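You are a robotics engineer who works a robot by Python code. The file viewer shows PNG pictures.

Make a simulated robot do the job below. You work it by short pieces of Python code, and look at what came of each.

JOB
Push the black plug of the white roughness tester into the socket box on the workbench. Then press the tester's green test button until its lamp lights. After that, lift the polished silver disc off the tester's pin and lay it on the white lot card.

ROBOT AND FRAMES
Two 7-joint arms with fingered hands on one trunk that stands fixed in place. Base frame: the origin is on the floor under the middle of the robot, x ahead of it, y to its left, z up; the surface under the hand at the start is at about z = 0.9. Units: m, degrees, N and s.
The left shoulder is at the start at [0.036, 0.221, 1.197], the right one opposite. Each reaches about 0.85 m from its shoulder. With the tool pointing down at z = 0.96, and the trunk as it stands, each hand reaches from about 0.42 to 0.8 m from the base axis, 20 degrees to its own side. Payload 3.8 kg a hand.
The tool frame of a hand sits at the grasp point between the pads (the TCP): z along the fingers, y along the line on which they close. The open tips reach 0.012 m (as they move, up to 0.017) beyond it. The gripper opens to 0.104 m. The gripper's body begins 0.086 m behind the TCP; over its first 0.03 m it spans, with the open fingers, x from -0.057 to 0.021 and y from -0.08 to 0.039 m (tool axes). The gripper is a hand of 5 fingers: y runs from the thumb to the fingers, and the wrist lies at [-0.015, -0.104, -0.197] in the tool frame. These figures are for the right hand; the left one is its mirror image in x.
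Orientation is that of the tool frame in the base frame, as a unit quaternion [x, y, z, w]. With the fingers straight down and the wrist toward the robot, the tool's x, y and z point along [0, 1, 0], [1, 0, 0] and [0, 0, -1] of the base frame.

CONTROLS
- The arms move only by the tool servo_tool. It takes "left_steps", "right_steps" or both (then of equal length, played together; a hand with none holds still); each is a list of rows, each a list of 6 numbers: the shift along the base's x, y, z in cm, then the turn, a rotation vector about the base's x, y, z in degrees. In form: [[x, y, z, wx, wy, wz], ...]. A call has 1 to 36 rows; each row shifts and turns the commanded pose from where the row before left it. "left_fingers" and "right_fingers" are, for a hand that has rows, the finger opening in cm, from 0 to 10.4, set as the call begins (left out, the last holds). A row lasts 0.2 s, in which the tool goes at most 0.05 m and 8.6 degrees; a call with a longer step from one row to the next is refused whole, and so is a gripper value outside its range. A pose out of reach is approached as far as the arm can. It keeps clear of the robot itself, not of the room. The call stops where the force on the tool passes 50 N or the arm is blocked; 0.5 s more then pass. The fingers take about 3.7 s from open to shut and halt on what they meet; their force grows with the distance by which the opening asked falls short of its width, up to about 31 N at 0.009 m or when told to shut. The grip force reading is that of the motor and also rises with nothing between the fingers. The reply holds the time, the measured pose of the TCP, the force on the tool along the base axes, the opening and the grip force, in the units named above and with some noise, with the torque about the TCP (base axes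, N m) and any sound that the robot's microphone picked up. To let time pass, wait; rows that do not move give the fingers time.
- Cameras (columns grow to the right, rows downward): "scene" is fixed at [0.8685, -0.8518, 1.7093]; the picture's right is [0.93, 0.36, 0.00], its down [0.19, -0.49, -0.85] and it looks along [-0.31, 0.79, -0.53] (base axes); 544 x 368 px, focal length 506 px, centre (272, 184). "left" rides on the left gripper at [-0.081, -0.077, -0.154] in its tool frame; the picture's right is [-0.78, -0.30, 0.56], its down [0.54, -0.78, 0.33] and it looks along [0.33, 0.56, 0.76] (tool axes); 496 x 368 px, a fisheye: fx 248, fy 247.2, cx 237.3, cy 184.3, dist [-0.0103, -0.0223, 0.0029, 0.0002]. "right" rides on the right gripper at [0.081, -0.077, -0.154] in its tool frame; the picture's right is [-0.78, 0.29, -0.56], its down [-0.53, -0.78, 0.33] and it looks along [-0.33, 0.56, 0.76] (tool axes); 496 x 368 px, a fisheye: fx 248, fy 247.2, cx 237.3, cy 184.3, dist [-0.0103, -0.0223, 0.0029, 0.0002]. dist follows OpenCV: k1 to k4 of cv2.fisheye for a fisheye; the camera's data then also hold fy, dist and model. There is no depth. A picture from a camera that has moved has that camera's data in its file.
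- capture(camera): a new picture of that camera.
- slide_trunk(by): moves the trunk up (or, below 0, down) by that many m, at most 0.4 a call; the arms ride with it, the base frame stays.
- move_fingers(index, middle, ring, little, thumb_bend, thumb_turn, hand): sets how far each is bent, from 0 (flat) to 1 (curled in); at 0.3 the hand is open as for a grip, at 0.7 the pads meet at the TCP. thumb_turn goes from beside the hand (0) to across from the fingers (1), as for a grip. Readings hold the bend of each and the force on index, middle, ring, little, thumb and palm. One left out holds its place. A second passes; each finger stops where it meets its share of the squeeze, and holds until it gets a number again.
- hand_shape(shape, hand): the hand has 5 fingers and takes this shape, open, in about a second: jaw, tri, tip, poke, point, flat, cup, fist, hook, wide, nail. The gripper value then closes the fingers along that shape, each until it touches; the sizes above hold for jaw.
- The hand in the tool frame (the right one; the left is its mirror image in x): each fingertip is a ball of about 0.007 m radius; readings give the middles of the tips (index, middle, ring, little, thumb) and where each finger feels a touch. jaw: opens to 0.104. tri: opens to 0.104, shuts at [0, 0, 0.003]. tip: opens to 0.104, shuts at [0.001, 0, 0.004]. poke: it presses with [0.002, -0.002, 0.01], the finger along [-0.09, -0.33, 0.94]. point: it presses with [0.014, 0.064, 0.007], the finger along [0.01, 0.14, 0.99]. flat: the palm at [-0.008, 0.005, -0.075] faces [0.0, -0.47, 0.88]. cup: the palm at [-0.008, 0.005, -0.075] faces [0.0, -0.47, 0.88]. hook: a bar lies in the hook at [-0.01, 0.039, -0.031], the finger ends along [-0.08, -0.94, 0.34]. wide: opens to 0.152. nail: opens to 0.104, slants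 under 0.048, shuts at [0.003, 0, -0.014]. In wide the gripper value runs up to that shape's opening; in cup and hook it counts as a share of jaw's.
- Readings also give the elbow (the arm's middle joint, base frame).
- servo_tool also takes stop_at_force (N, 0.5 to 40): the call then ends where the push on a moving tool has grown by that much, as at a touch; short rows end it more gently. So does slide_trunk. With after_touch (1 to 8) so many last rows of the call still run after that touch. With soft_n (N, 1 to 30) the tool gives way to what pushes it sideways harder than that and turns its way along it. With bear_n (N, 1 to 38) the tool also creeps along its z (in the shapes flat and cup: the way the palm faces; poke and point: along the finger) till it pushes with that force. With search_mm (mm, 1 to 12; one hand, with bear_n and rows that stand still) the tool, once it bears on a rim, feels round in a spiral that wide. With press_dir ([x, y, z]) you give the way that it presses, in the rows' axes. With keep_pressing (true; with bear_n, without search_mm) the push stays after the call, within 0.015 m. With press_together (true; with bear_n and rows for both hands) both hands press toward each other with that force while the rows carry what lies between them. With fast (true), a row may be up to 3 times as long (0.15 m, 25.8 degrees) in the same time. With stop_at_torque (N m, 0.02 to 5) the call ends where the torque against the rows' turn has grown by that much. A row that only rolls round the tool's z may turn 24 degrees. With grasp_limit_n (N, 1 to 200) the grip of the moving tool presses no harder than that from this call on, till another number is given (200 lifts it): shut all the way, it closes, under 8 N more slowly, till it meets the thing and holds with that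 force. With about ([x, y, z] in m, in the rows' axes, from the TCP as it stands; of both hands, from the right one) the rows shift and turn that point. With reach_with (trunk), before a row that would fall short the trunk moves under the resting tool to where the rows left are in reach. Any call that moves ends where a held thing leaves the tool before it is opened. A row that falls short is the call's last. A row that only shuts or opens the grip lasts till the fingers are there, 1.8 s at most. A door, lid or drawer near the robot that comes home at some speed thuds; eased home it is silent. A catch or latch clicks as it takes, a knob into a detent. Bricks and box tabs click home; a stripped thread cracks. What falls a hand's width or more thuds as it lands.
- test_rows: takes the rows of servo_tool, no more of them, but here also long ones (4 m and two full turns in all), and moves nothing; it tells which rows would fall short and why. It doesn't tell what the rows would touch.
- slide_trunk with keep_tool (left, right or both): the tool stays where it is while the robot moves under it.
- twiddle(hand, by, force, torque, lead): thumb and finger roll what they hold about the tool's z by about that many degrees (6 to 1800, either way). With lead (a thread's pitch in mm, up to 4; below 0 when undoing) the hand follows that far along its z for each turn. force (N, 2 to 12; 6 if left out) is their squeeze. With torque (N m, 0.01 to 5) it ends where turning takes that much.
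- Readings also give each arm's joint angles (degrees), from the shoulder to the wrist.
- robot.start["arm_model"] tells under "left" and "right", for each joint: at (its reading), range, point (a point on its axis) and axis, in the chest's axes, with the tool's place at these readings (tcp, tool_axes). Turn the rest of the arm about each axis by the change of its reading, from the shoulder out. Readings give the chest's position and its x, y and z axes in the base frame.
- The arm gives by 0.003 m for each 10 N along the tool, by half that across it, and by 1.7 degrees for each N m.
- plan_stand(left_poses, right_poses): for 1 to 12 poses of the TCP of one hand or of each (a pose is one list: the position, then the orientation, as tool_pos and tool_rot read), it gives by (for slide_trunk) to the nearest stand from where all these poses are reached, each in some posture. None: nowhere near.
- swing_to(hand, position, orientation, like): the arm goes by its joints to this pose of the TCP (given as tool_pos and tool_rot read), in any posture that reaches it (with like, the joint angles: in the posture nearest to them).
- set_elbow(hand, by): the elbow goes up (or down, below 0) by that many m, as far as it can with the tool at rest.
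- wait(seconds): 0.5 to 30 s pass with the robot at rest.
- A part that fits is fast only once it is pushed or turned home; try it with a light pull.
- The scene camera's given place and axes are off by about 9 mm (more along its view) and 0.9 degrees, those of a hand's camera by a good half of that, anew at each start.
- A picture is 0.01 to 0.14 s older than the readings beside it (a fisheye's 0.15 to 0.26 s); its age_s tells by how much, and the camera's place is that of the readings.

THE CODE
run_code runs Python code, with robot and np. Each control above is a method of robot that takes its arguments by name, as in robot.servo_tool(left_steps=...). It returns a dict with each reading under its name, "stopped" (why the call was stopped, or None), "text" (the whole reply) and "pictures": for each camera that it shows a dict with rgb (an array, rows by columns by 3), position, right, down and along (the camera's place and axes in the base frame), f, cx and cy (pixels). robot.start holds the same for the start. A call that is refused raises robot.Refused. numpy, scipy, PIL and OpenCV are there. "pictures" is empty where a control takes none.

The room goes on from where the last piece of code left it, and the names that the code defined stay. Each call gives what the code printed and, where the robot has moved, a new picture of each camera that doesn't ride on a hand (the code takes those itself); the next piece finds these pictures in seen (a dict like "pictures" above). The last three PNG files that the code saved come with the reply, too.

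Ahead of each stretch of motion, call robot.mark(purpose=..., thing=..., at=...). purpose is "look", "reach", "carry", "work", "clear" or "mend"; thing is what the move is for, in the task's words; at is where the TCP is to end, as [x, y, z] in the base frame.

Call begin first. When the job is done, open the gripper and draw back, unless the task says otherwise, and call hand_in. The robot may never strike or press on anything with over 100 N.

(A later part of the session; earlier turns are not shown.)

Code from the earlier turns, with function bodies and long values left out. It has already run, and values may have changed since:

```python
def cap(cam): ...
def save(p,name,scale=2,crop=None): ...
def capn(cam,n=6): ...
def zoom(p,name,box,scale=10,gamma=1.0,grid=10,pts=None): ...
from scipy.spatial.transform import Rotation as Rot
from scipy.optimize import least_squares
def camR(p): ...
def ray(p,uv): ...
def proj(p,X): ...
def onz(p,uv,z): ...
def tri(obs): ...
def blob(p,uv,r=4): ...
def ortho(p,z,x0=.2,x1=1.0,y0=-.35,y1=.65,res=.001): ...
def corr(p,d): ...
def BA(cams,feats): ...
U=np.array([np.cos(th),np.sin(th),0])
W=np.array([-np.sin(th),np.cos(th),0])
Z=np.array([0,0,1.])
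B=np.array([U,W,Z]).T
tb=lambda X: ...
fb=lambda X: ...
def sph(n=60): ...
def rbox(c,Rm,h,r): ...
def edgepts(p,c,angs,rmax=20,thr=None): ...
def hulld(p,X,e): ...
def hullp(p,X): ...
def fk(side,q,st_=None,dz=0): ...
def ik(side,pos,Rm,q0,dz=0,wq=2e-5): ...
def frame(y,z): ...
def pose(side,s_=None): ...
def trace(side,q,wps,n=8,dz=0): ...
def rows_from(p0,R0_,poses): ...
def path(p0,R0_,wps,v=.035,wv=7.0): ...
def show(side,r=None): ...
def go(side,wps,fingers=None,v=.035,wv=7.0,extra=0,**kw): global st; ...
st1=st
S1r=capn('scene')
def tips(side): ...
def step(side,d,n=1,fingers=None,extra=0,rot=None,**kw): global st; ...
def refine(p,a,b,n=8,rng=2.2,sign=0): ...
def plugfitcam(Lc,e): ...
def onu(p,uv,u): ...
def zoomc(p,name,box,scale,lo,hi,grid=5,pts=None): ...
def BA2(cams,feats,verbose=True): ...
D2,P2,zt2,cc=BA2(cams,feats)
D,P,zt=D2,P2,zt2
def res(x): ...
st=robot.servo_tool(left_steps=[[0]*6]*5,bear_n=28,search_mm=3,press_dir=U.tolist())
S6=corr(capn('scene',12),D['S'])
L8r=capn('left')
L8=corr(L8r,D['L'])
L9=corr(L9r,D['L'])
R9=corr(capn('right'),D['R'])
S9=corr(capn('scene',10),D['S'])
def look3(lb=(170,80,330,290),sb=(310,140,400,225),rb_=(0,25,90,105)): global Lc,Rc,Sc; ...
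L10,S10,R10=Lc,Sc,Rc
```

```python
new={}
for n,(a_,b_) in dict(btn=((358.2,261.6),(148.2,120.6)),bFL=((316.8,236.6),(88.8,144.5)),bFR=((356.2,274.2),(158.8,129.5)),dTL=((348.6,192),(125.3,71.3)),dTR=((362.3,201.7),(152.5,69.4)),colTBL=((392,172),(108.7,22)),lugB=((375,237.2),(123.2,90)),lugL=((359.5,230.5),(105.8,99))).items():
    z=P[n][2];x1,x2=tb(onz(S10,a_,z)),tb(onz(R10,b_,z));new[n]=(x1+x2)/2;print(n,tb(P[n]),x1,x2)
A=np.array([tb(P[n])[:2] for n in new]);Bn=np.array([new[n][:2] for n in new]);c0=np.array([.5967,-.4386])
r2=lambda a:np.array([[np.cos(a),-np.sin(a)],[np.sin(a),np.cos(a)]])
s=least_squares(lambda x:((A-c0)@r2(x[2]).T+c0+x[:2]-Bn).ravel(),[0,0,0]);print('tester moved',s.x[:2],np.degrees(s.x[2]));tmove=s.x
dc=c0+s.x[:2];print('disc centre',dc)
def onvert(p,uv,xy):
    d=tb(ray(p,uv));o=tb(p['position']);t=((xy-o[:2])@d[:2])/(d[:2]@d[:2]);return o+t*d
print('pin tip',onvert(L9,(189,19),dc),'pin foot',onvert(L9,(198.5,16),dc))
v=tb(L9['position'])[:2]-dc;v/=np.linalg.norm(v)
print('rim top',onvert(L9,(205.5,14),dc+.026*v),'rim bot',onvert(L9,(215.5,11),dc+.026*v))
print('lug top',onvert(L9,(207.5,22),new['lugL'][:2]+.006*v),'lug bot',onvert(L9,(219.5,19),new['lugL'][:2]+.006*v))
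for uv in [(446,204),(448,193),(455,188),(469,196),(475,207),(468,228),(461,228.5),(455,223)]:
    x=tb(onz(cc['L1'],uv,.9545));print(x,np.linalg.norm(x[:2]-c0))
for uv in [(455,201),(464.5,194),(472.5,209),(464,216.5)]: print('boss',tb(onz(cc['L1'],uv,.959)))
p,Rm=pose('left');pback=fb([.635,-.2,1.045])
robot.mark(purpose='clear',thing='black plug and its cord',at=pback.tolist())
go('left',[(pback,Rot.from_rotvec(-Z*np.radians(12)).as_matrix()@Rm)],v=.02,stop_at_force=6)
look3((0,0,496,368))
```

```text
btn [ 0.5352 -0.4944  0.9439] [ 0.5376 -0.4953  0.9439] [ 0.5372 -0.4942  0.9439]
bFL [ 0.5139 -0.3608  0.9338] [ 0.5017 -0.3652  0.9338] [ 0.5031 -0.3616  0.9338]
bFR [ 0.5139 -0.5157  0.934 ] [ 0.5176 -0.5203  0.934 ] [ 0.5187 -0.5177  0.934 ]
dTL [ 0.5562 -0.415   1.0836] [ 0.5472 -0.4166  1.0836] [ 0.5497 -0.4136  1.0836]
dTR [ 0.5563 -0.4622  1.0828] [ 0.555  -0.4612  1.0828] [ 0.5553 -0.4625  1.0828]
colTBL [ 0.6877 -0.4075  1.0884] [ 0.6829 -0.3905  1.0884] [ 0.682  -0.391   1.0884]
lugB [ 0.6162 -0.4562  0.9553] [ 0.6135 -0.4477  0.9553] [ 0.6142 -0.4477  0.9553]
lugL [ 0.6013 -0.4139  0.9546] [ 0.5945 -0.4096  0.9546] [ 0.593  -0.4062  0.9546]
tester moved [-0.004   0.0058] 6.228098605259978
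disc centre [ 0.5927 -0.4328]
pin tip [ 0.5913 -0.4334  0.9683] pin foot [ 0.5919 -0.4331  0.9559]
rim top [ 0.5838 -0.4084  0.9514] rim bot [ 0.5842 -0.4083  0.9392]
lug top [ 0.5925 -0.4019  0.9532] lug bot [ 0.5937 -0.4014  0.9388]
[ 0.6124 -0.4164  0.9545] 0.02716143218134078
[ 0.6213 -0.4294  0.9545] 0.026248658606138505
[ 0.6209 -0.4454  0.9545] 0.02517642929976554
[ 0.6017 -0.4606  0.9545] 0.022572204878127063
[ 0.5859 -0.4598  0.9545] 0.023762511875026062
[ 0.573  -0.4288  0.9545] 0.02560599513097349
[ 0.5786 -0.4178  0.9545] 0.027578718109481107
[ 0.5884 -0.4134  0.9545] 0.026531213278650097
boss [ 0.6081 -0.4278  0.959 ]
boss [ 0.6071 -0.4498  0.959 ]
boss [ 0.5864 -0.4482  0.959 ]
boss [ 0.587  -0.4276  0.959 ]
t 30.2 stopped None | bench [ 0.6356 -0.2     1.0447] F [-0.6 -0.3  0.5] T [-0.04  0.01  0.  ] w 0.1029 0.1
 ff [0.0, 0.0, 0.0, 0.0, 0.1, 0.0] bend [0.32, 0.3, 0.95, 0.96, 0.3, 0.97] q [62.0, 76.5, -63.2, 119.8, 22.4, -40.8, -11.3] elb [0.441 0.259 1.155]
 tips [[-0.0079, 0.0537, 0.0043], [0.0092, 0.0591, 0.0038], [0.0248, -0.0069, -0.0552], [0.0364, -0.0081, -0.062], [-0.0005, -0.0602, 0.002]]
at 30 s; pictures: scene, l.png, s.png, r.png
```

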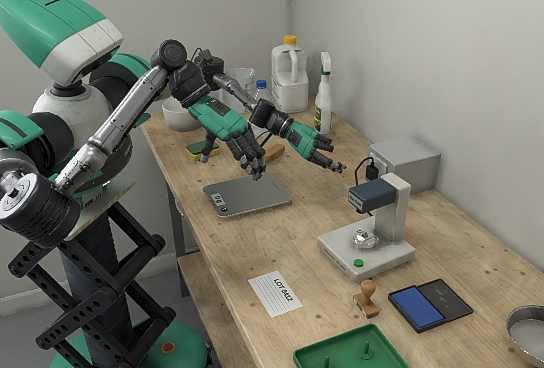

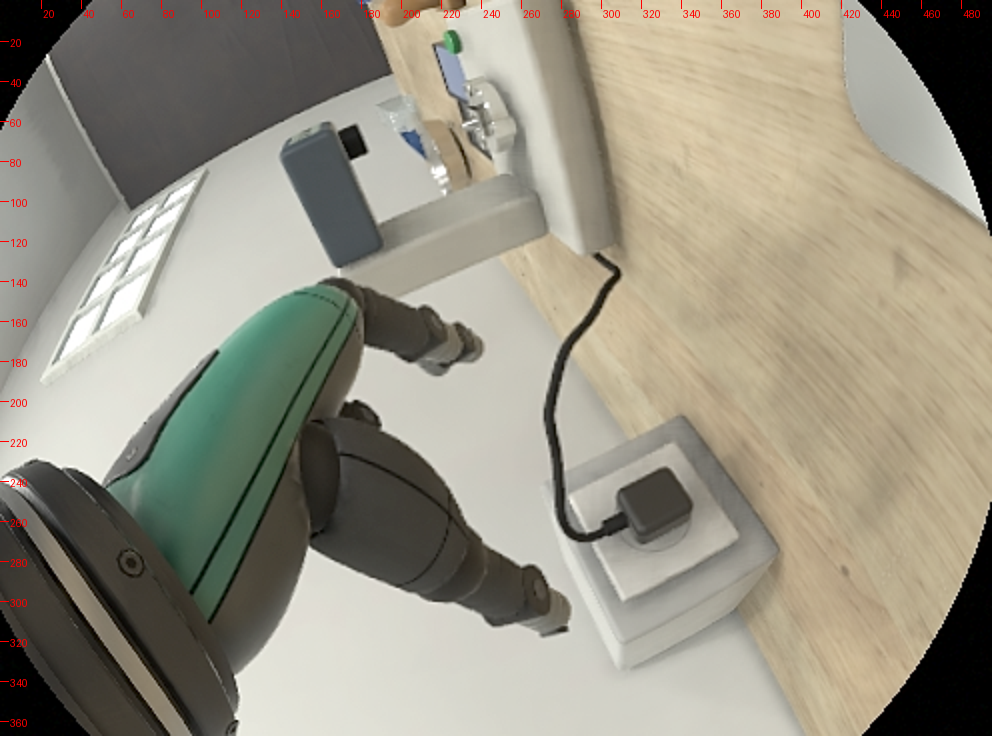

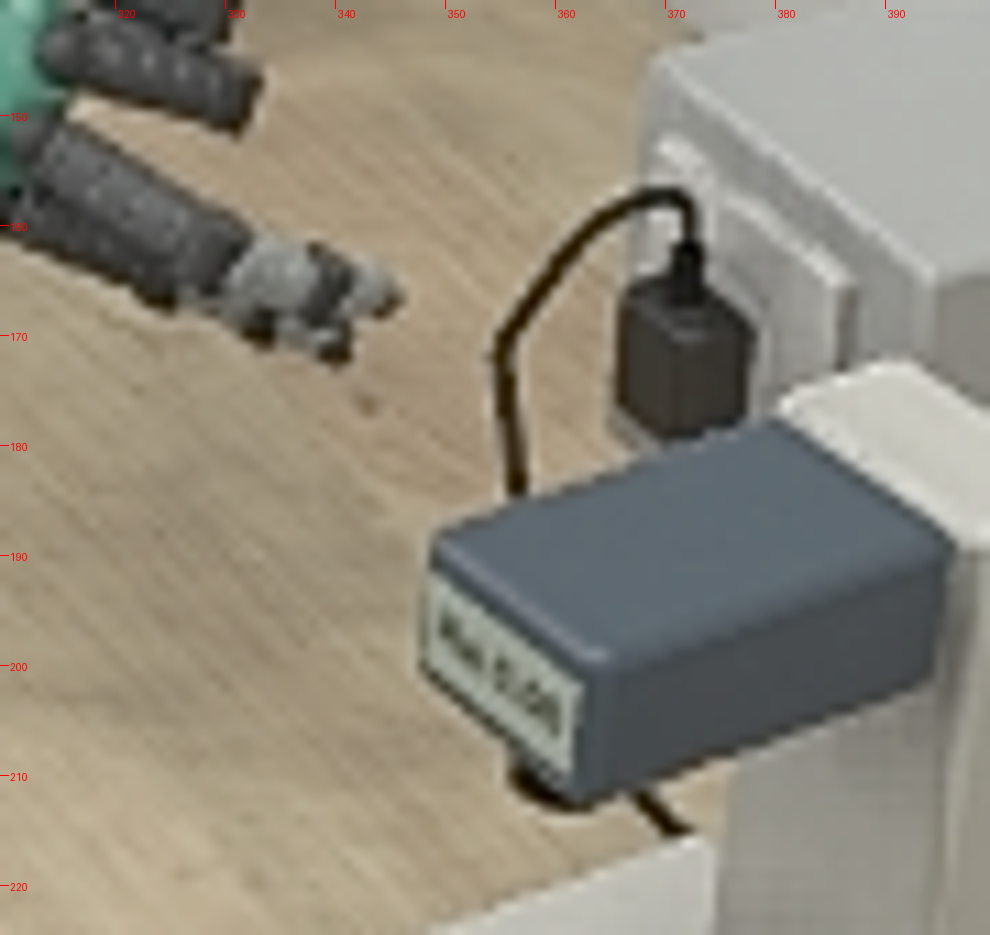

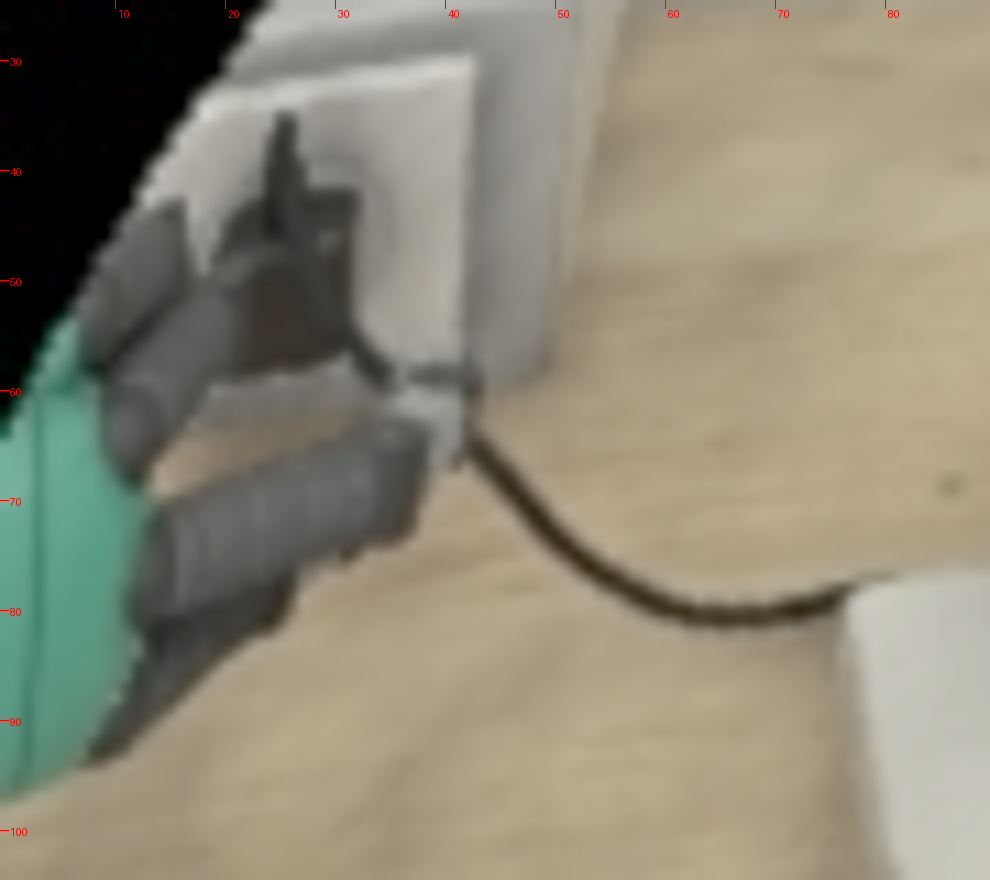

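```python
L11r=capn('left',12);L11=corr(L11r,D['L']);S11,R11=Sc,Rc
Xh=rbox(fb([.7645,-.2043,.965]),B,[.012,.0177,.0196],.005)
plate=fb(np.array([[.7765,-.2043+a*.0415,.965+b*.0415] for a in (-1,1) for b in (-1,1)]))
zoom(L11,'l.png',(270,205,385,315),9,.6,10,np.r_[hullp(L11,Xh)[::3],proj(L11,plate)])
zoom(S11,'s.png',(355,148,392,185),26,.7,5,np.r_[hullp(S11,Xh)[::3],proj(S11,plate)])
zoom(L11,'l2.png',(135,0,280,140),7,.9,10)
```

```text
at 30 s; pictures: l.png, s.png, l2.png
```

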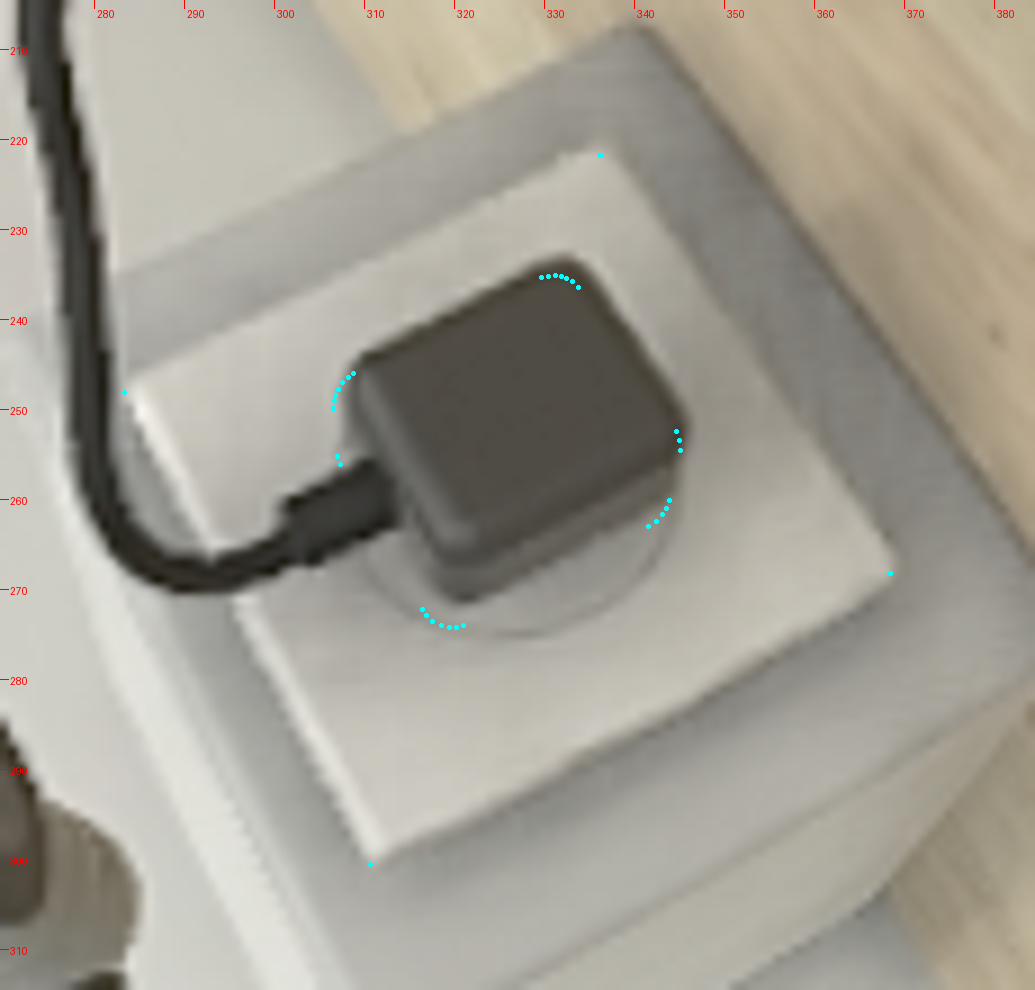

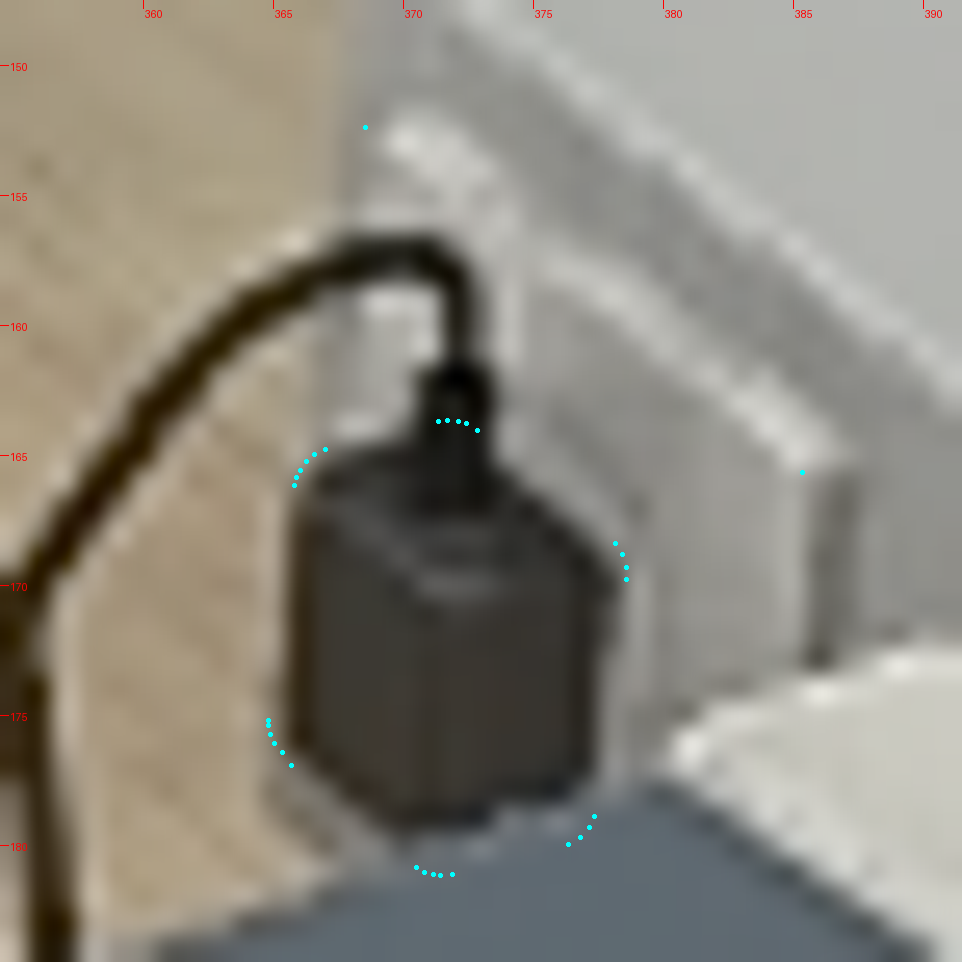

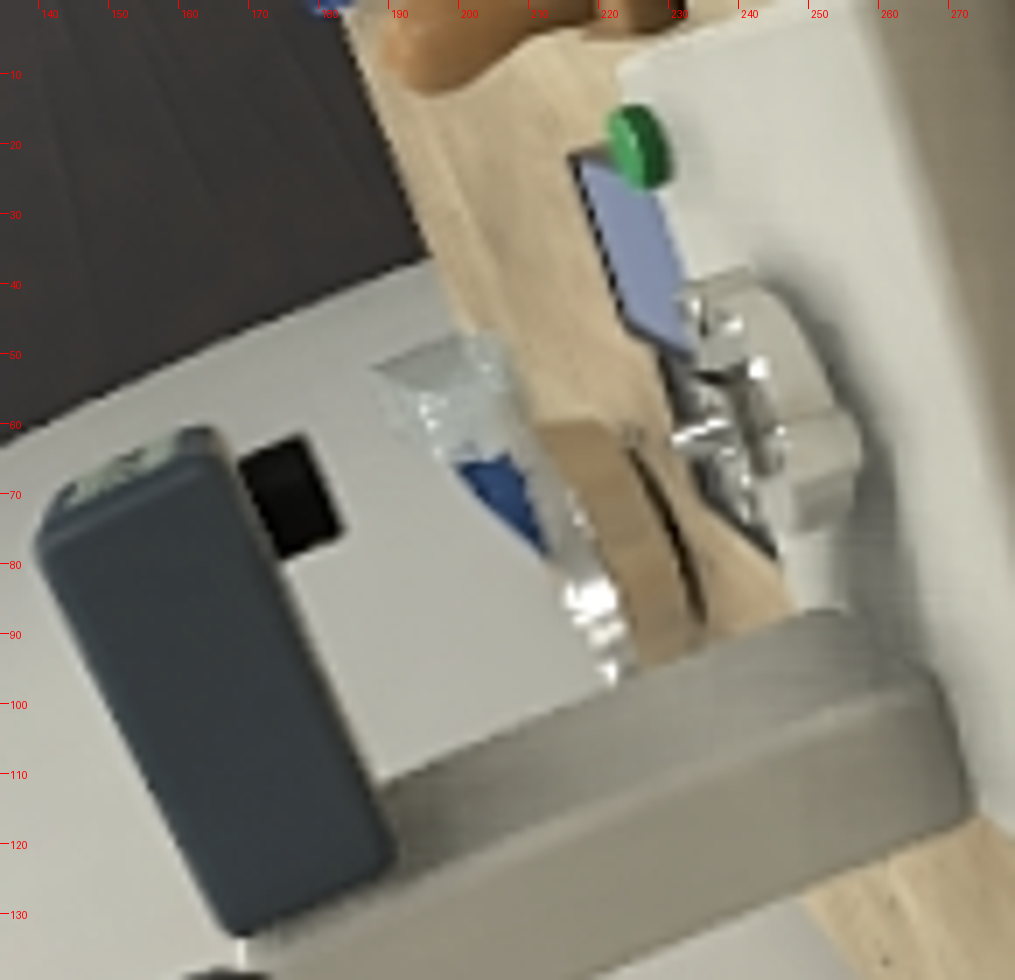

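```python
for n,p in dict(S6=S6,S9=S9,S10=S10,S11=S11).items():
    g=p['rgb'].astype(float).mean(2);print(n);print(g[166:172,374:382].round(0))
e8=np.r_[refine(L8,(224,219.5),(252,206.5),6),refine(L8,(265,210),(276.5,233),6),refine(L8,(219.5,229),(223,238),3),refine(L8,(268,252),(274,249.5),2)]
e11=np.r_[refine(L11,(312,242.5),(329,233.8),6),refine(L11,(336,236),(344.5,248.5),5),refine(L11,(324,270.5),(340,262),5),refine(L11,(315,265),(317,269),2),refine(L11,(308.5,251),(310,254.5),2)]
L8=corr(L8r,D['L'])
for n,Lx,e,cs in (('L8',L8,e8,[(275,182),(321.5,264.5),(223.5,306.5)]),('L11',L11,e11,[(336.3,220.3),(369.7,267.3),(311.8,299.8)])):
    s=least_squares(lambda x:hulld(Lx,rbox(fb([.7655,x[0],x[1]]),B,[.011,x[2],x[3]],.005),e),[-.204,.965,.0177,.0196],x_scale=.01)
    c=np.array([onu(Lx,q,.7765) for q in cs]);cen=np.array([(c[0,1]+c[1,1])/2,(c[1,2]+c[2,2])/2]);print(n,s.x,s.cost,'plate',c[:,1:].round(4).tolist(),'rel',s.x[:2]-cen)
print('btn',[ (tb(X),e) for X,e in [tri([(S11,(358.2,261.6)),(R10,(148.2,120.6)),(L11,(224.5,20.8))])]])
ta=tmove[2];TU=np.cos(ta)*U+np.sin(ta)*W;TW=np.cross(Z,TU);DC=fb([dc[0],dc[1],0])
def tt(X): return (np.asarray(X)-DC)@np.array([TU,TW,Z]).T
def ft(x): return DC+np.asarray(x)@np.array([TU,TW,Z])
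def ontw(p,uv,w):
    d=ray(p,uv);return tt(p['position']+d*(w-(p['position']-DC)@TW)/(d@TW))
for n,uv,w in [('probeFB',(178,61.5),0),('probeBB',(184,76),0),('headBotBack',(191.5,122.5),.029),('headTopBack',(167.5,134),.029),('headTopFront',(139.5,78),.029),('headBotFront',(166,66.5),.029),('pintip',(228.5,63.5),0),('colBotFL',(268,96),.032),('baseBack',(291,127.5),.077)]: print(n,ontw(L11,uv,w))
v=tb(L11['position'])[:2]-dc;v/=np.linalg.norm(v)
print('rim top',onvert(L11,(244,56),dc+.026*v),'rim bot',onvert(L11,(252,52.5),dc+.026*v))
zoom(L11,'l.png',(220,30,270,85),18,1.2,5)
```

```text
S6
[[ 10.  51.  94. 104.  78.  75.  78.  80.]
 [ 11.   9.  50.  99. 103.  67.  77.  79.]
 [ 21.  18.  15.  20.  84.  83.  74.  81.]
 [ 15.  18.  16.  10.  26.  99.  72.  80.]
 [ 21.   8.  13.   7.   6.  96.  67.  79.]
 [  6.   7.  81.  80.  51. 103.  79.  82.]]
S9
[[ 80. 120. 121. 120. 103. 110. 117. 124.]
 [ 19.  52. 121. 121. 118.  89. 117. 124.]
 [ 23.  16.  26. 100. 124. 104. 119. 125.]
 [ 23.  24.  22.  21.  94. 113. 111. 120.]
 [ 26.  29.  28.  15.  60. 124. 103. 120.]
 [ 30.  28.  25.  18.  71. 128. 108. 123.]]
S10
[[ 20.  74. 113. 102.  88.  98. 104. 109.]
 [ 30.  15.  60. 112. 103.  80. 108. 111.]
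 [ 23.  19.  18.  43. 100.  96. 105. 111.]
 [ 21.  25.  22.  17.  49. 103. 101. 109.]
 [ 33.  28.  27.  18.  27. 120.  94. 110.]
 [ 26.  26.  26.  20.  51. 118.  98. 113.]]
S11
[[ 27.  96. 112. 107.  92. 100. 108. 114.]
 [ 21.  20.  72. 115. 106.  80. 111. 114.]
 [ 23.  23.  18.  61. 112.  97. 109. 114.]
 [ 21.  25.  22.  16.  68. 105. 103. 111.]
 [ 34.  28.  27.  17.  33. 122.  97. 111.]
 [ 27.  26.  26.  19.  50. 121. 101. 115.]]
L8 [-0.2061  0.9644  0.018   0.0199] 0.23491694341162445 plate [[-0.2474, 0.9235], [-0.1617, 0.9224], [-0.1623, 1.005]] rel [-0.0016  0.0007]
L11 [-0.2068  0.9616  0.0184  0.0199] 1.7266014324945762 plate [[-0.2478, 0.9221], [-0.163, 0.9214], [-0.163, 1.0048]] rel [-0.0014 -0.0015]
btn [(array([ 0.5352, -0.495 ,  0.9436]), [[-1.0, 0.3], [0.5, 0.8], [-0.1, 2.3]])]
probeFB [-0.0357  0.      1.0357]
probeBB [-0.0124  0.      1.0358]
headBotBack [0.0477 0.029  1.0516]
headTopBack [0.0485 0.029  1.0887]
headTopFront [-0.0404  0.029   1.0891]
headBotFront [-0.0391  0.029   1.0524]
pintip [-0.0054  0.      0.9704]
colBotFL [0.0527 0.032  0.9373]
baseBack [0.0895 0.077  0.9313]
rim top [ 0.5772 -0.4104  0.9515] rim bot [ 0.5761 -0.4107  0.9392]
at 30 s; pictures: l.png
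```

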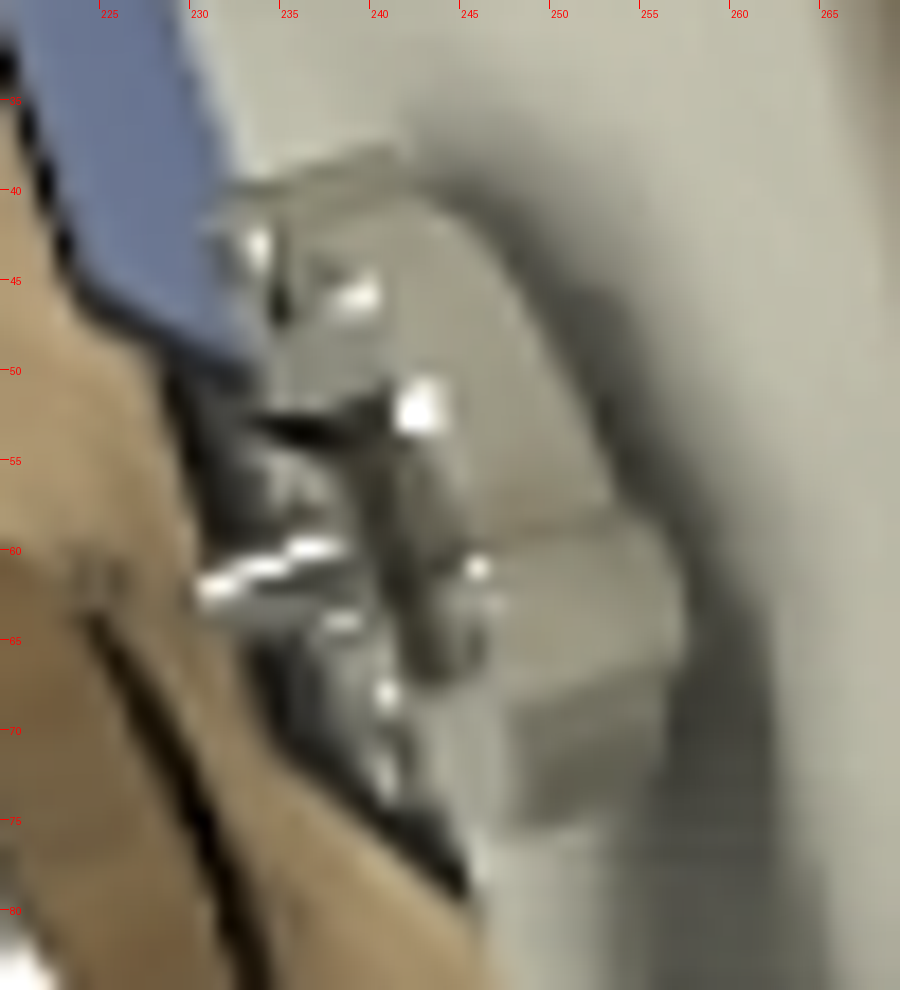

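```python
st11=st
mod={'litPIP':[.042,.004,-.045],'ringPIP':[.028,.004,-.036],'litMCP':[.047,.02,-.08],'ringMCP':[.03,.028,-.075],'midMCP':[.01,.03,-.072],'idxMCP':[-.012,.028,-.075],'idxPIP':[-.01,.05,-.038],'thMCP':[0,-.05,-.05]}
def mp(s_): 
    p,Rm=pose('left',s_);return p+np.array(list(mod.values()))@Rm.T
S1=corr(S1r,D['S'])
zoom(S1,'s1.png',(305,110,375,180),14,.55,5,proj(S1,mp(st1)))
zoom(S11,'s.png',(280,112,350,180),14,.55,5,proj(S11,mp(st11)))
zoom(R11,'r.png',(0,35,55,100),14,.55,5,proj(R11,mp(st11)))
for n,a_,b_,c in zip(mod,proj(S1,mp(st1)),proj(S11,mp(st11)),proj(R11,mp(st11))): print(n,a_.round(1),b_.round(1),c.round(1))
```

```text
litPIP [333.5 154.5] [326.8 139.6] [ 6.8 50.4]
ringPIP [336.4 157.8] [327.3 145. ] [ 7.6 56.7]
litMCP [335.6 141.1] [318.  137.4] [ 7.1 54.6]
ringMCP [341.3 142.4] [317.5 145. ] [10.9 64.1]
midMCP [345.7 143.4] [315.2 152.1] [11.3 75.5]
idxMCP [349.  142.5] [310.2 158.3] [ 8.7 89.2]
idxPIP [357.5 154.2] [325.1 165.8] [26.2 78.6]
thMCP [323.2 157.1] [312.4 142.1] [-19.8  76.1]
at 30 s; pictures: s1.png, s.png, r.png
```

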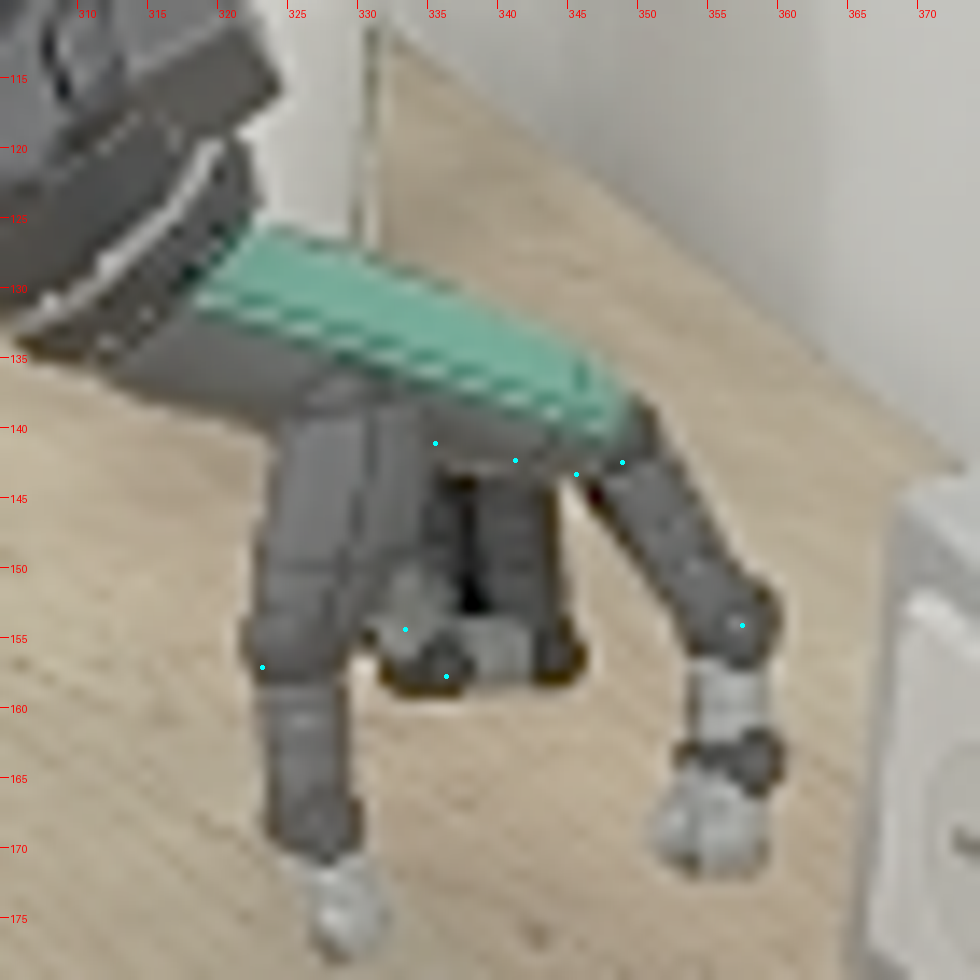

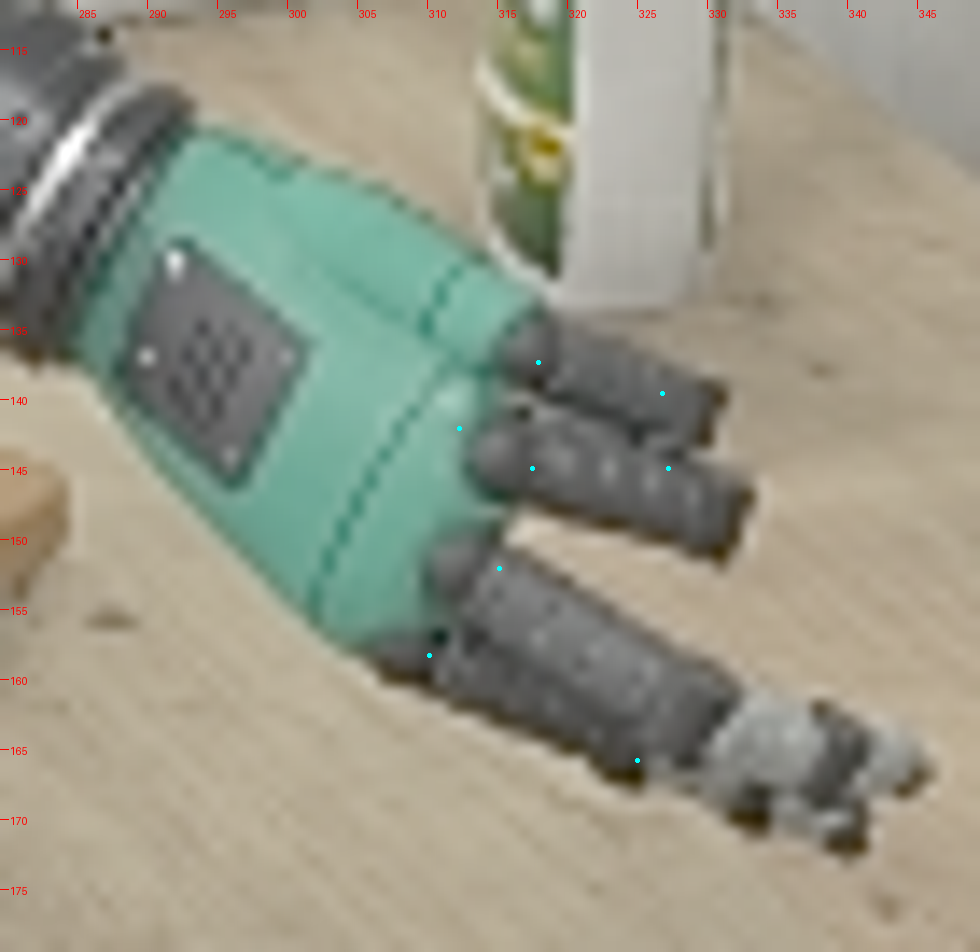

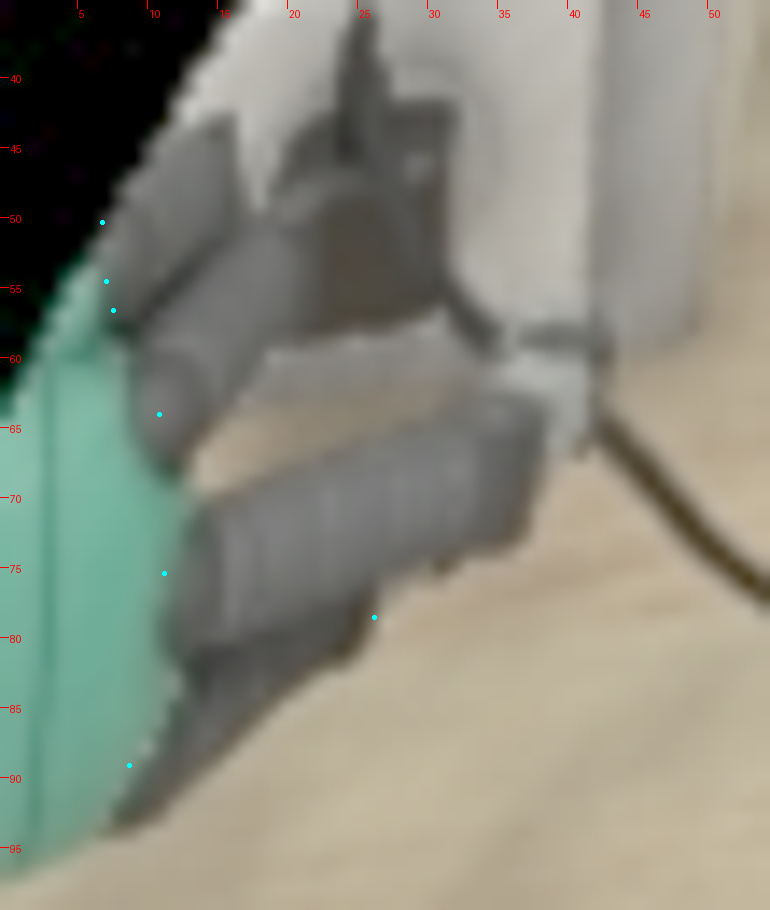

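```python
def intool(p,s_,side='left'):
    t,Rm=pose(side,s_);q=dict(p);q['position']=Rm.T@(p['position']-t)
    for k in ('right','down','along'): q[k]=Rm.T@p[k]
    return q
a1,a2,a3=intool(S1,st1),intool(S11,st11),intool(R11,st11)
print('ringPIP',tri([(a1,(341,155.5)),(a2,(330,148)),(a3,(17.5,53.5))]))
print('litPIP',tri([(a1,(337,154)),(a2,(328.5,140.5)),(a3,(13,48))]))
print('litMCP',tri([(a2,(317.5,136.3)),(a3,(8,55))]))
print('ringMCP',tri([(a2,(315.7,144)),(a3,(11,64))]))
print('midMCP',tri([(a2,(312.7,151.8)),(a3,(12,76))]))
```

```text
ringPIP (array([ 0.0331,  0.0243, -0.0375]), [[0.7, 0.3], [-0.0, -0.9], [-0.3, 0.6]])
litPIP (array([ 0.0455,  0.0161, -0.0447]), [[-0.4, -0.3], [0.4, 0.3], [-0.1, 0.2]])
litMCP (array([ 0.0494,  0.0236, -0.0848]), [[-0.3, 0.5], [0.0, -0.9]])
ringMCP (array([ 0.0328,  0.0311, -0.0827]), [[0.1, -0.1], [-0.0, 0.2]])
midMCP (array([ 0.0122,  0.0352, -0.0815]), [[0.3, -0.3], [0.0, 0.7]])
at 30 s; pictures: none, as the robot has not moved
```

```python
def Rr_(psi,a):
    ps,a=np.radians(psi),np.radians(a);d=np.cos(ps)*TU+np.sin(ps)*TW
    return frame(np.cross(d,Z),np.cos(a)*d-np.sin(a)*Z)
btn=fb([.537,-.4947,.944]);Rb=Rr_(15,62);pk=np.array([.002,-.002,.01])
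pb=btn-Rb@pk
Rd=Rr_(8,45);pd=ft([-.005,-.0007,.9484])
cardc=np.mean([P['c%d'%i] for i in range(4)],0);print(cardc,tb(cardc))
Rc_=Rr_(-5,50);pc=cardc+Z*.012
wps=[(pb+Z*.03,Rb),(pb,Rb),(ft([-.07,-.01,.975]),Rd),(pd,Rd),(pd+Z*.033,Rr_(8,39)),(ft([-.13,-.018,.985]),Rd),(pc,Rc_)]
print(robot.test_rows(right_steps=rows_from(*pose('right'),wps))['text'])
trace('right',np.array(st['right_joint angles']),wps)
print(robot.plan_stand(right_poses=[np.r_[p,Rot.from_matrix(Rm).as_quat()].tolist() for p,Rm in wps])['text'])
```

```text
[ 0.5725 -0.0806  0.901 ] [ 0.3413 -0.4666  0.901 ]
every row is in reach
right fingertips at the last pose, as now bent (base frame): [[0.62, -0.115, 0.915], [0.613, -0.125, 0.903], [0.602, -0.136, 0.895], [0.584, -0.152, 0.9], [0.531, -0.039, 0.911]]
 q [  82.    4.  -70.   48. -139.   56. -100.] err 0.0 elb [ 0.071 -0.382  1.136] wr [ 0.395 -0.44   1.149] cam [ 0.503 -0.427  1.156]
 q [  79.    4.  -71.   46. -140.   53.  -99.] err 0.0 elb [ 0.072 -0.377  1.125] wr [ 0.395 -0.44   1.119] cam [ 0.503 -0.427  1.126]
 q [  71.   14.  -69.   72. -158.   55.  -70.] err 0.0 elb [ 0.025 -0.4    1.085] wr [ 0.353 -0.386  1.104] cam [ 0.455 -0.388  1.141]
 q [  73.   -3.  -70.   46. -159.   45.  -72.] err 0.0 elb [ 0.089 -0.345  1.098] wr [ 0.417 -0.37   1.077] cam [ 0.519 -0.372  1.115]
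 q [  73.    1.  -69.   54. -161.   45.  -67.] err 0.0 elb [ 0.075 -0.36   1.095] wr [ 0.404 -0.373  1.094] cam [ 0.502 -0.376  1.141]
 q [  68.   26.  -68.   88. -156.   58.  -69.] err 0.0 elb [-0.032 -0.429  1.081] wr [ 0.294 -0.401  1.114] cam [ 0.396 -0.403  1.151]
 q [  72.   43.  -87.  109. -163.   70.  -43.] err 0.0 elb [-0.111 -0.457  1.104] wr [ 0.201 -0.365  1.054] cam [ 0.303 -0.39   1.083]
by: -0.2
at 30 s; pictures: scene
```

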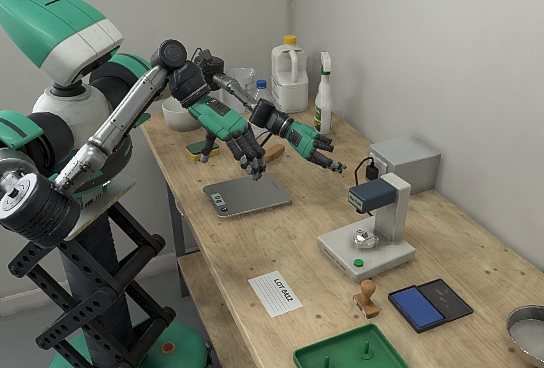

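```python
robot.mark(purpose='reach',thing='green test button',at=pb.tolist())
st=robot.hand_shape(shape='poke',hand='right');show('right')
go('right',[(pb+Z*.018,Rb)])
R12r=capn('right');L12r=capn('left');S12r=capn('scene');st12=st
R12,L12,S12=corr(R12r,D['R']),corr(L12r,D['L']),corr(S12r,D['S'])
pts=np.r_[tips('right'),[btn]];print(tb(pts))
zoom(R12,'r.png',(0,0,496,368),2,.9,20,proj(R12,pts))
zoom(L12,'l.png',(100,0,280,140),5,.8,10,proj(L12,pts))
zoom(S12,'s.png',(290,170,400,290),8,.8,10,proj(S12,pts))
```

```text
t 31.8 stopped None | bench [ 0.2715 -0.421   1.2249] F [-0.1  0.1 -0.1] T [ 0.02 -0.01  0.  ] w 0.0 0.0
 ff [0.0, 0.0, 0.0, 0.0, 0.0, 0.0] bend [0.69, 0.91, 0.92, 0.93, 1.0, 0.94] q [102.3, 35.5, -59.4, 103.5, -111.4, 106.3, -121.6] elb [-0.067 -0.463  1.241]
 tips [[0.0021, 0.0043, 0.0044], [-0.009, -0.0038, -0.0437], [-0.0244, -0.0081, -0.0495], [-0.0379, -0.0089, -0.0556], [0.0109, 0.0015, -0.0398]]
t 34.8 stopped None | bench [ 0.5333 -0.4978  0.9692] F [-0.8 -0.1  0.4] T [-0.01  0.01  0.  ] w 0.0 0.0
 ff [0.0, 0.1, 0.1, 0.1, 0.1, 0.0] bend [0.71, 0.93, 0.95, 0.96, 1.0, 1.0] q [82.6, 4.4, -75.0, 46.8, -135.8, 54.1, -98.2] elb [ 0.071 -0.382  1.14 ]
 tips [[0.0037, 0.0003, 0.0029], [-0.0091, -0.0048, -0.0478], [-0.0251, -0.0075, -0.0548], [-0.0377, -0.008, -0.0617], [0.0061, -0.003, -0.0405]]
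[[ 0.5378 -0.4964  0.9684]
 [ 0.5032 -0.5045  1.0071]
 [ 0.486  -0.5083  1.0058]
 [ 0.4725 -0.5131  1.006 ]
 [ 0.5196 -0.5001  1.0078]
 [ 0.537  -0.4947  0.944 ]]
at 35 s; pictures: scene, r.png, l.png, s.png
```

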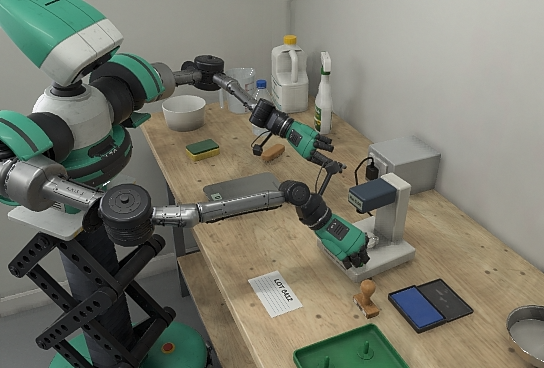

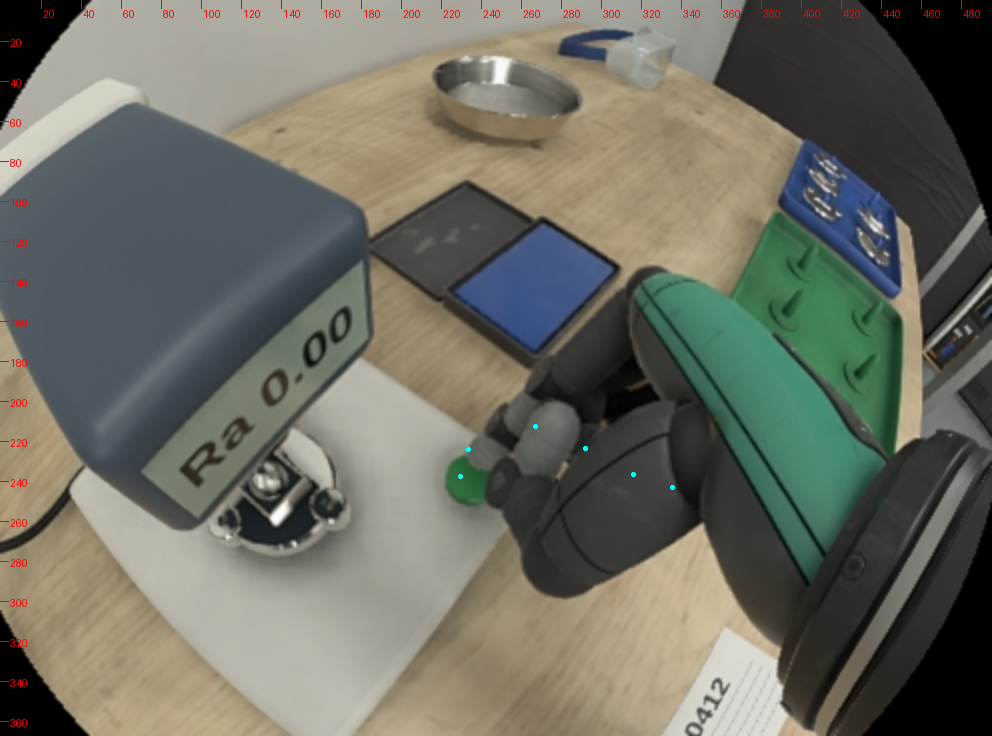

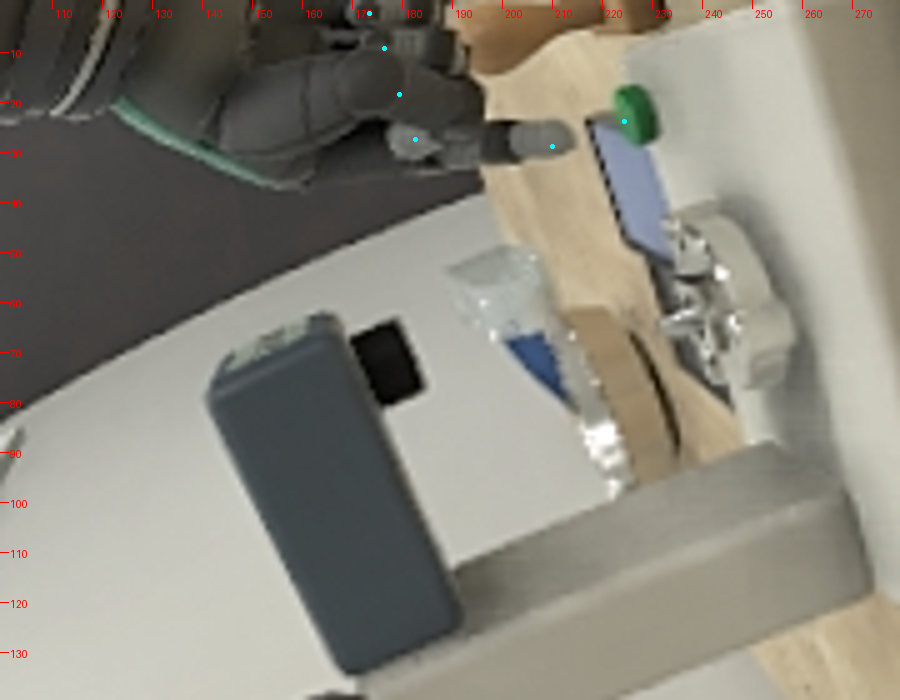

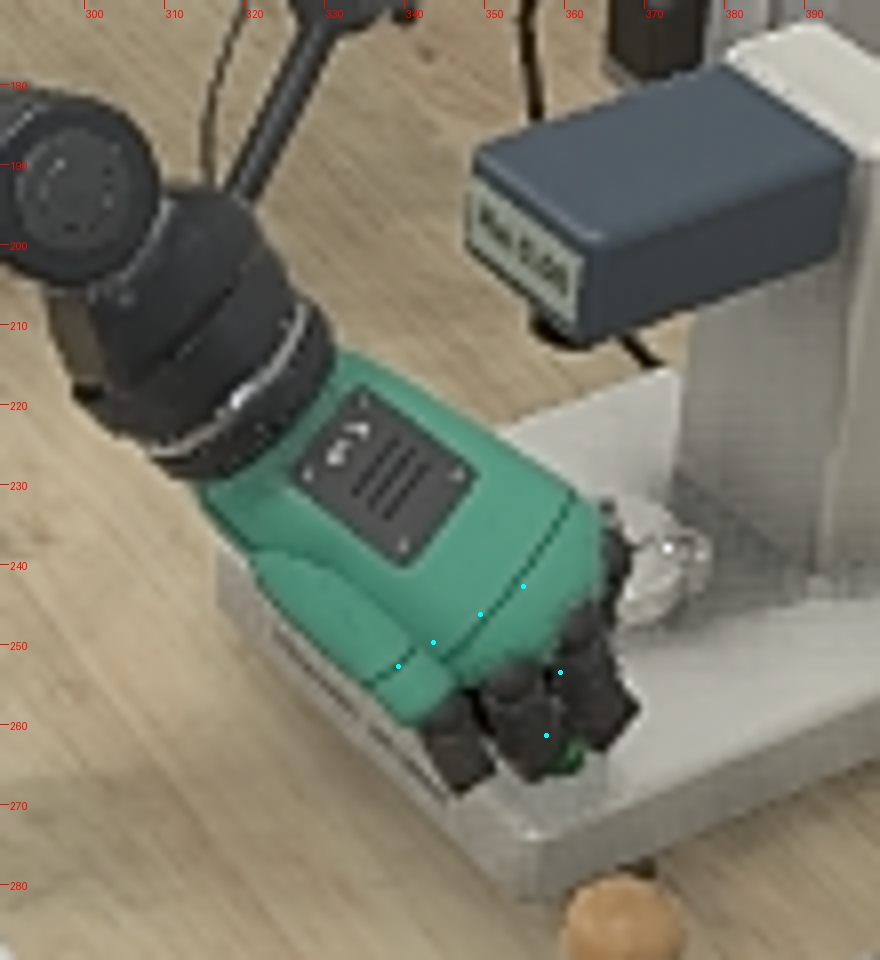

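```python
robot.mark(purpose='work',thing='green test button',at=(pb-Z*.003).tolist())
rows=[np.r_[fb([-.0002,.0006,-.004])*100,0,0,0].tolist()]*3+[[0,0,-.2,0,0,0]]*7
st=robot.servo_tool(right_steps=rows,stop_at_force=7);show('right')
print([l for l in st['text'].split('\n') if 'heard' in l or 'touch' in l],tb(tips('right')))
look3((100,0,280,140),(290,170,420,290),(0,60,330,368))
```

```text
t 37.5 stopped stopped in row 10 (right hand): the force on the tool changed by as much as was asked; the commanded pose now lies on the row's line, as far along as the tool got | bench [ 0.5319 -0.4974  0.9508] F [ 0.1 -0.3  2.7] T [ 0.01 -0.05  0.  ] w 0.0 0.0
 ff [2.5, 0.0, 0.0, 0.0, 0.0, 0.1] bend [0.71, 0.93, 0.95, 0.96, 1.0, 1.0] q [81.1, 4.1, -76.0, 46.1, -136.7, 52.2, -97.3] elb [ 0.07  -0.382  1.132]
 tips [[0.0019, -0.0008, 0.0026], [-0.0091, -0.0048, -0.0478], [-0.0251, -0.0075, -0.0548], [-0.0377, -0.008, -0.0617], [0.0063, -0.0043, -0.0405]]
['right_touch: [[-0.0034, 0.0016, 0.0086], -, -, -, -]', 'heard: click'] [[ 0.5343 -0.4956  0.9494]
 [ 0.5017 -0.504   0.9887]
 [ 0.4845 -0.5078  0.9873]
 [ 0.4709 -0.5125  0.9875]
 [ 0.5178 -0.4983  0.9895]]
at 38 s; pictures: scene, l.png, s.png, r.png
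```

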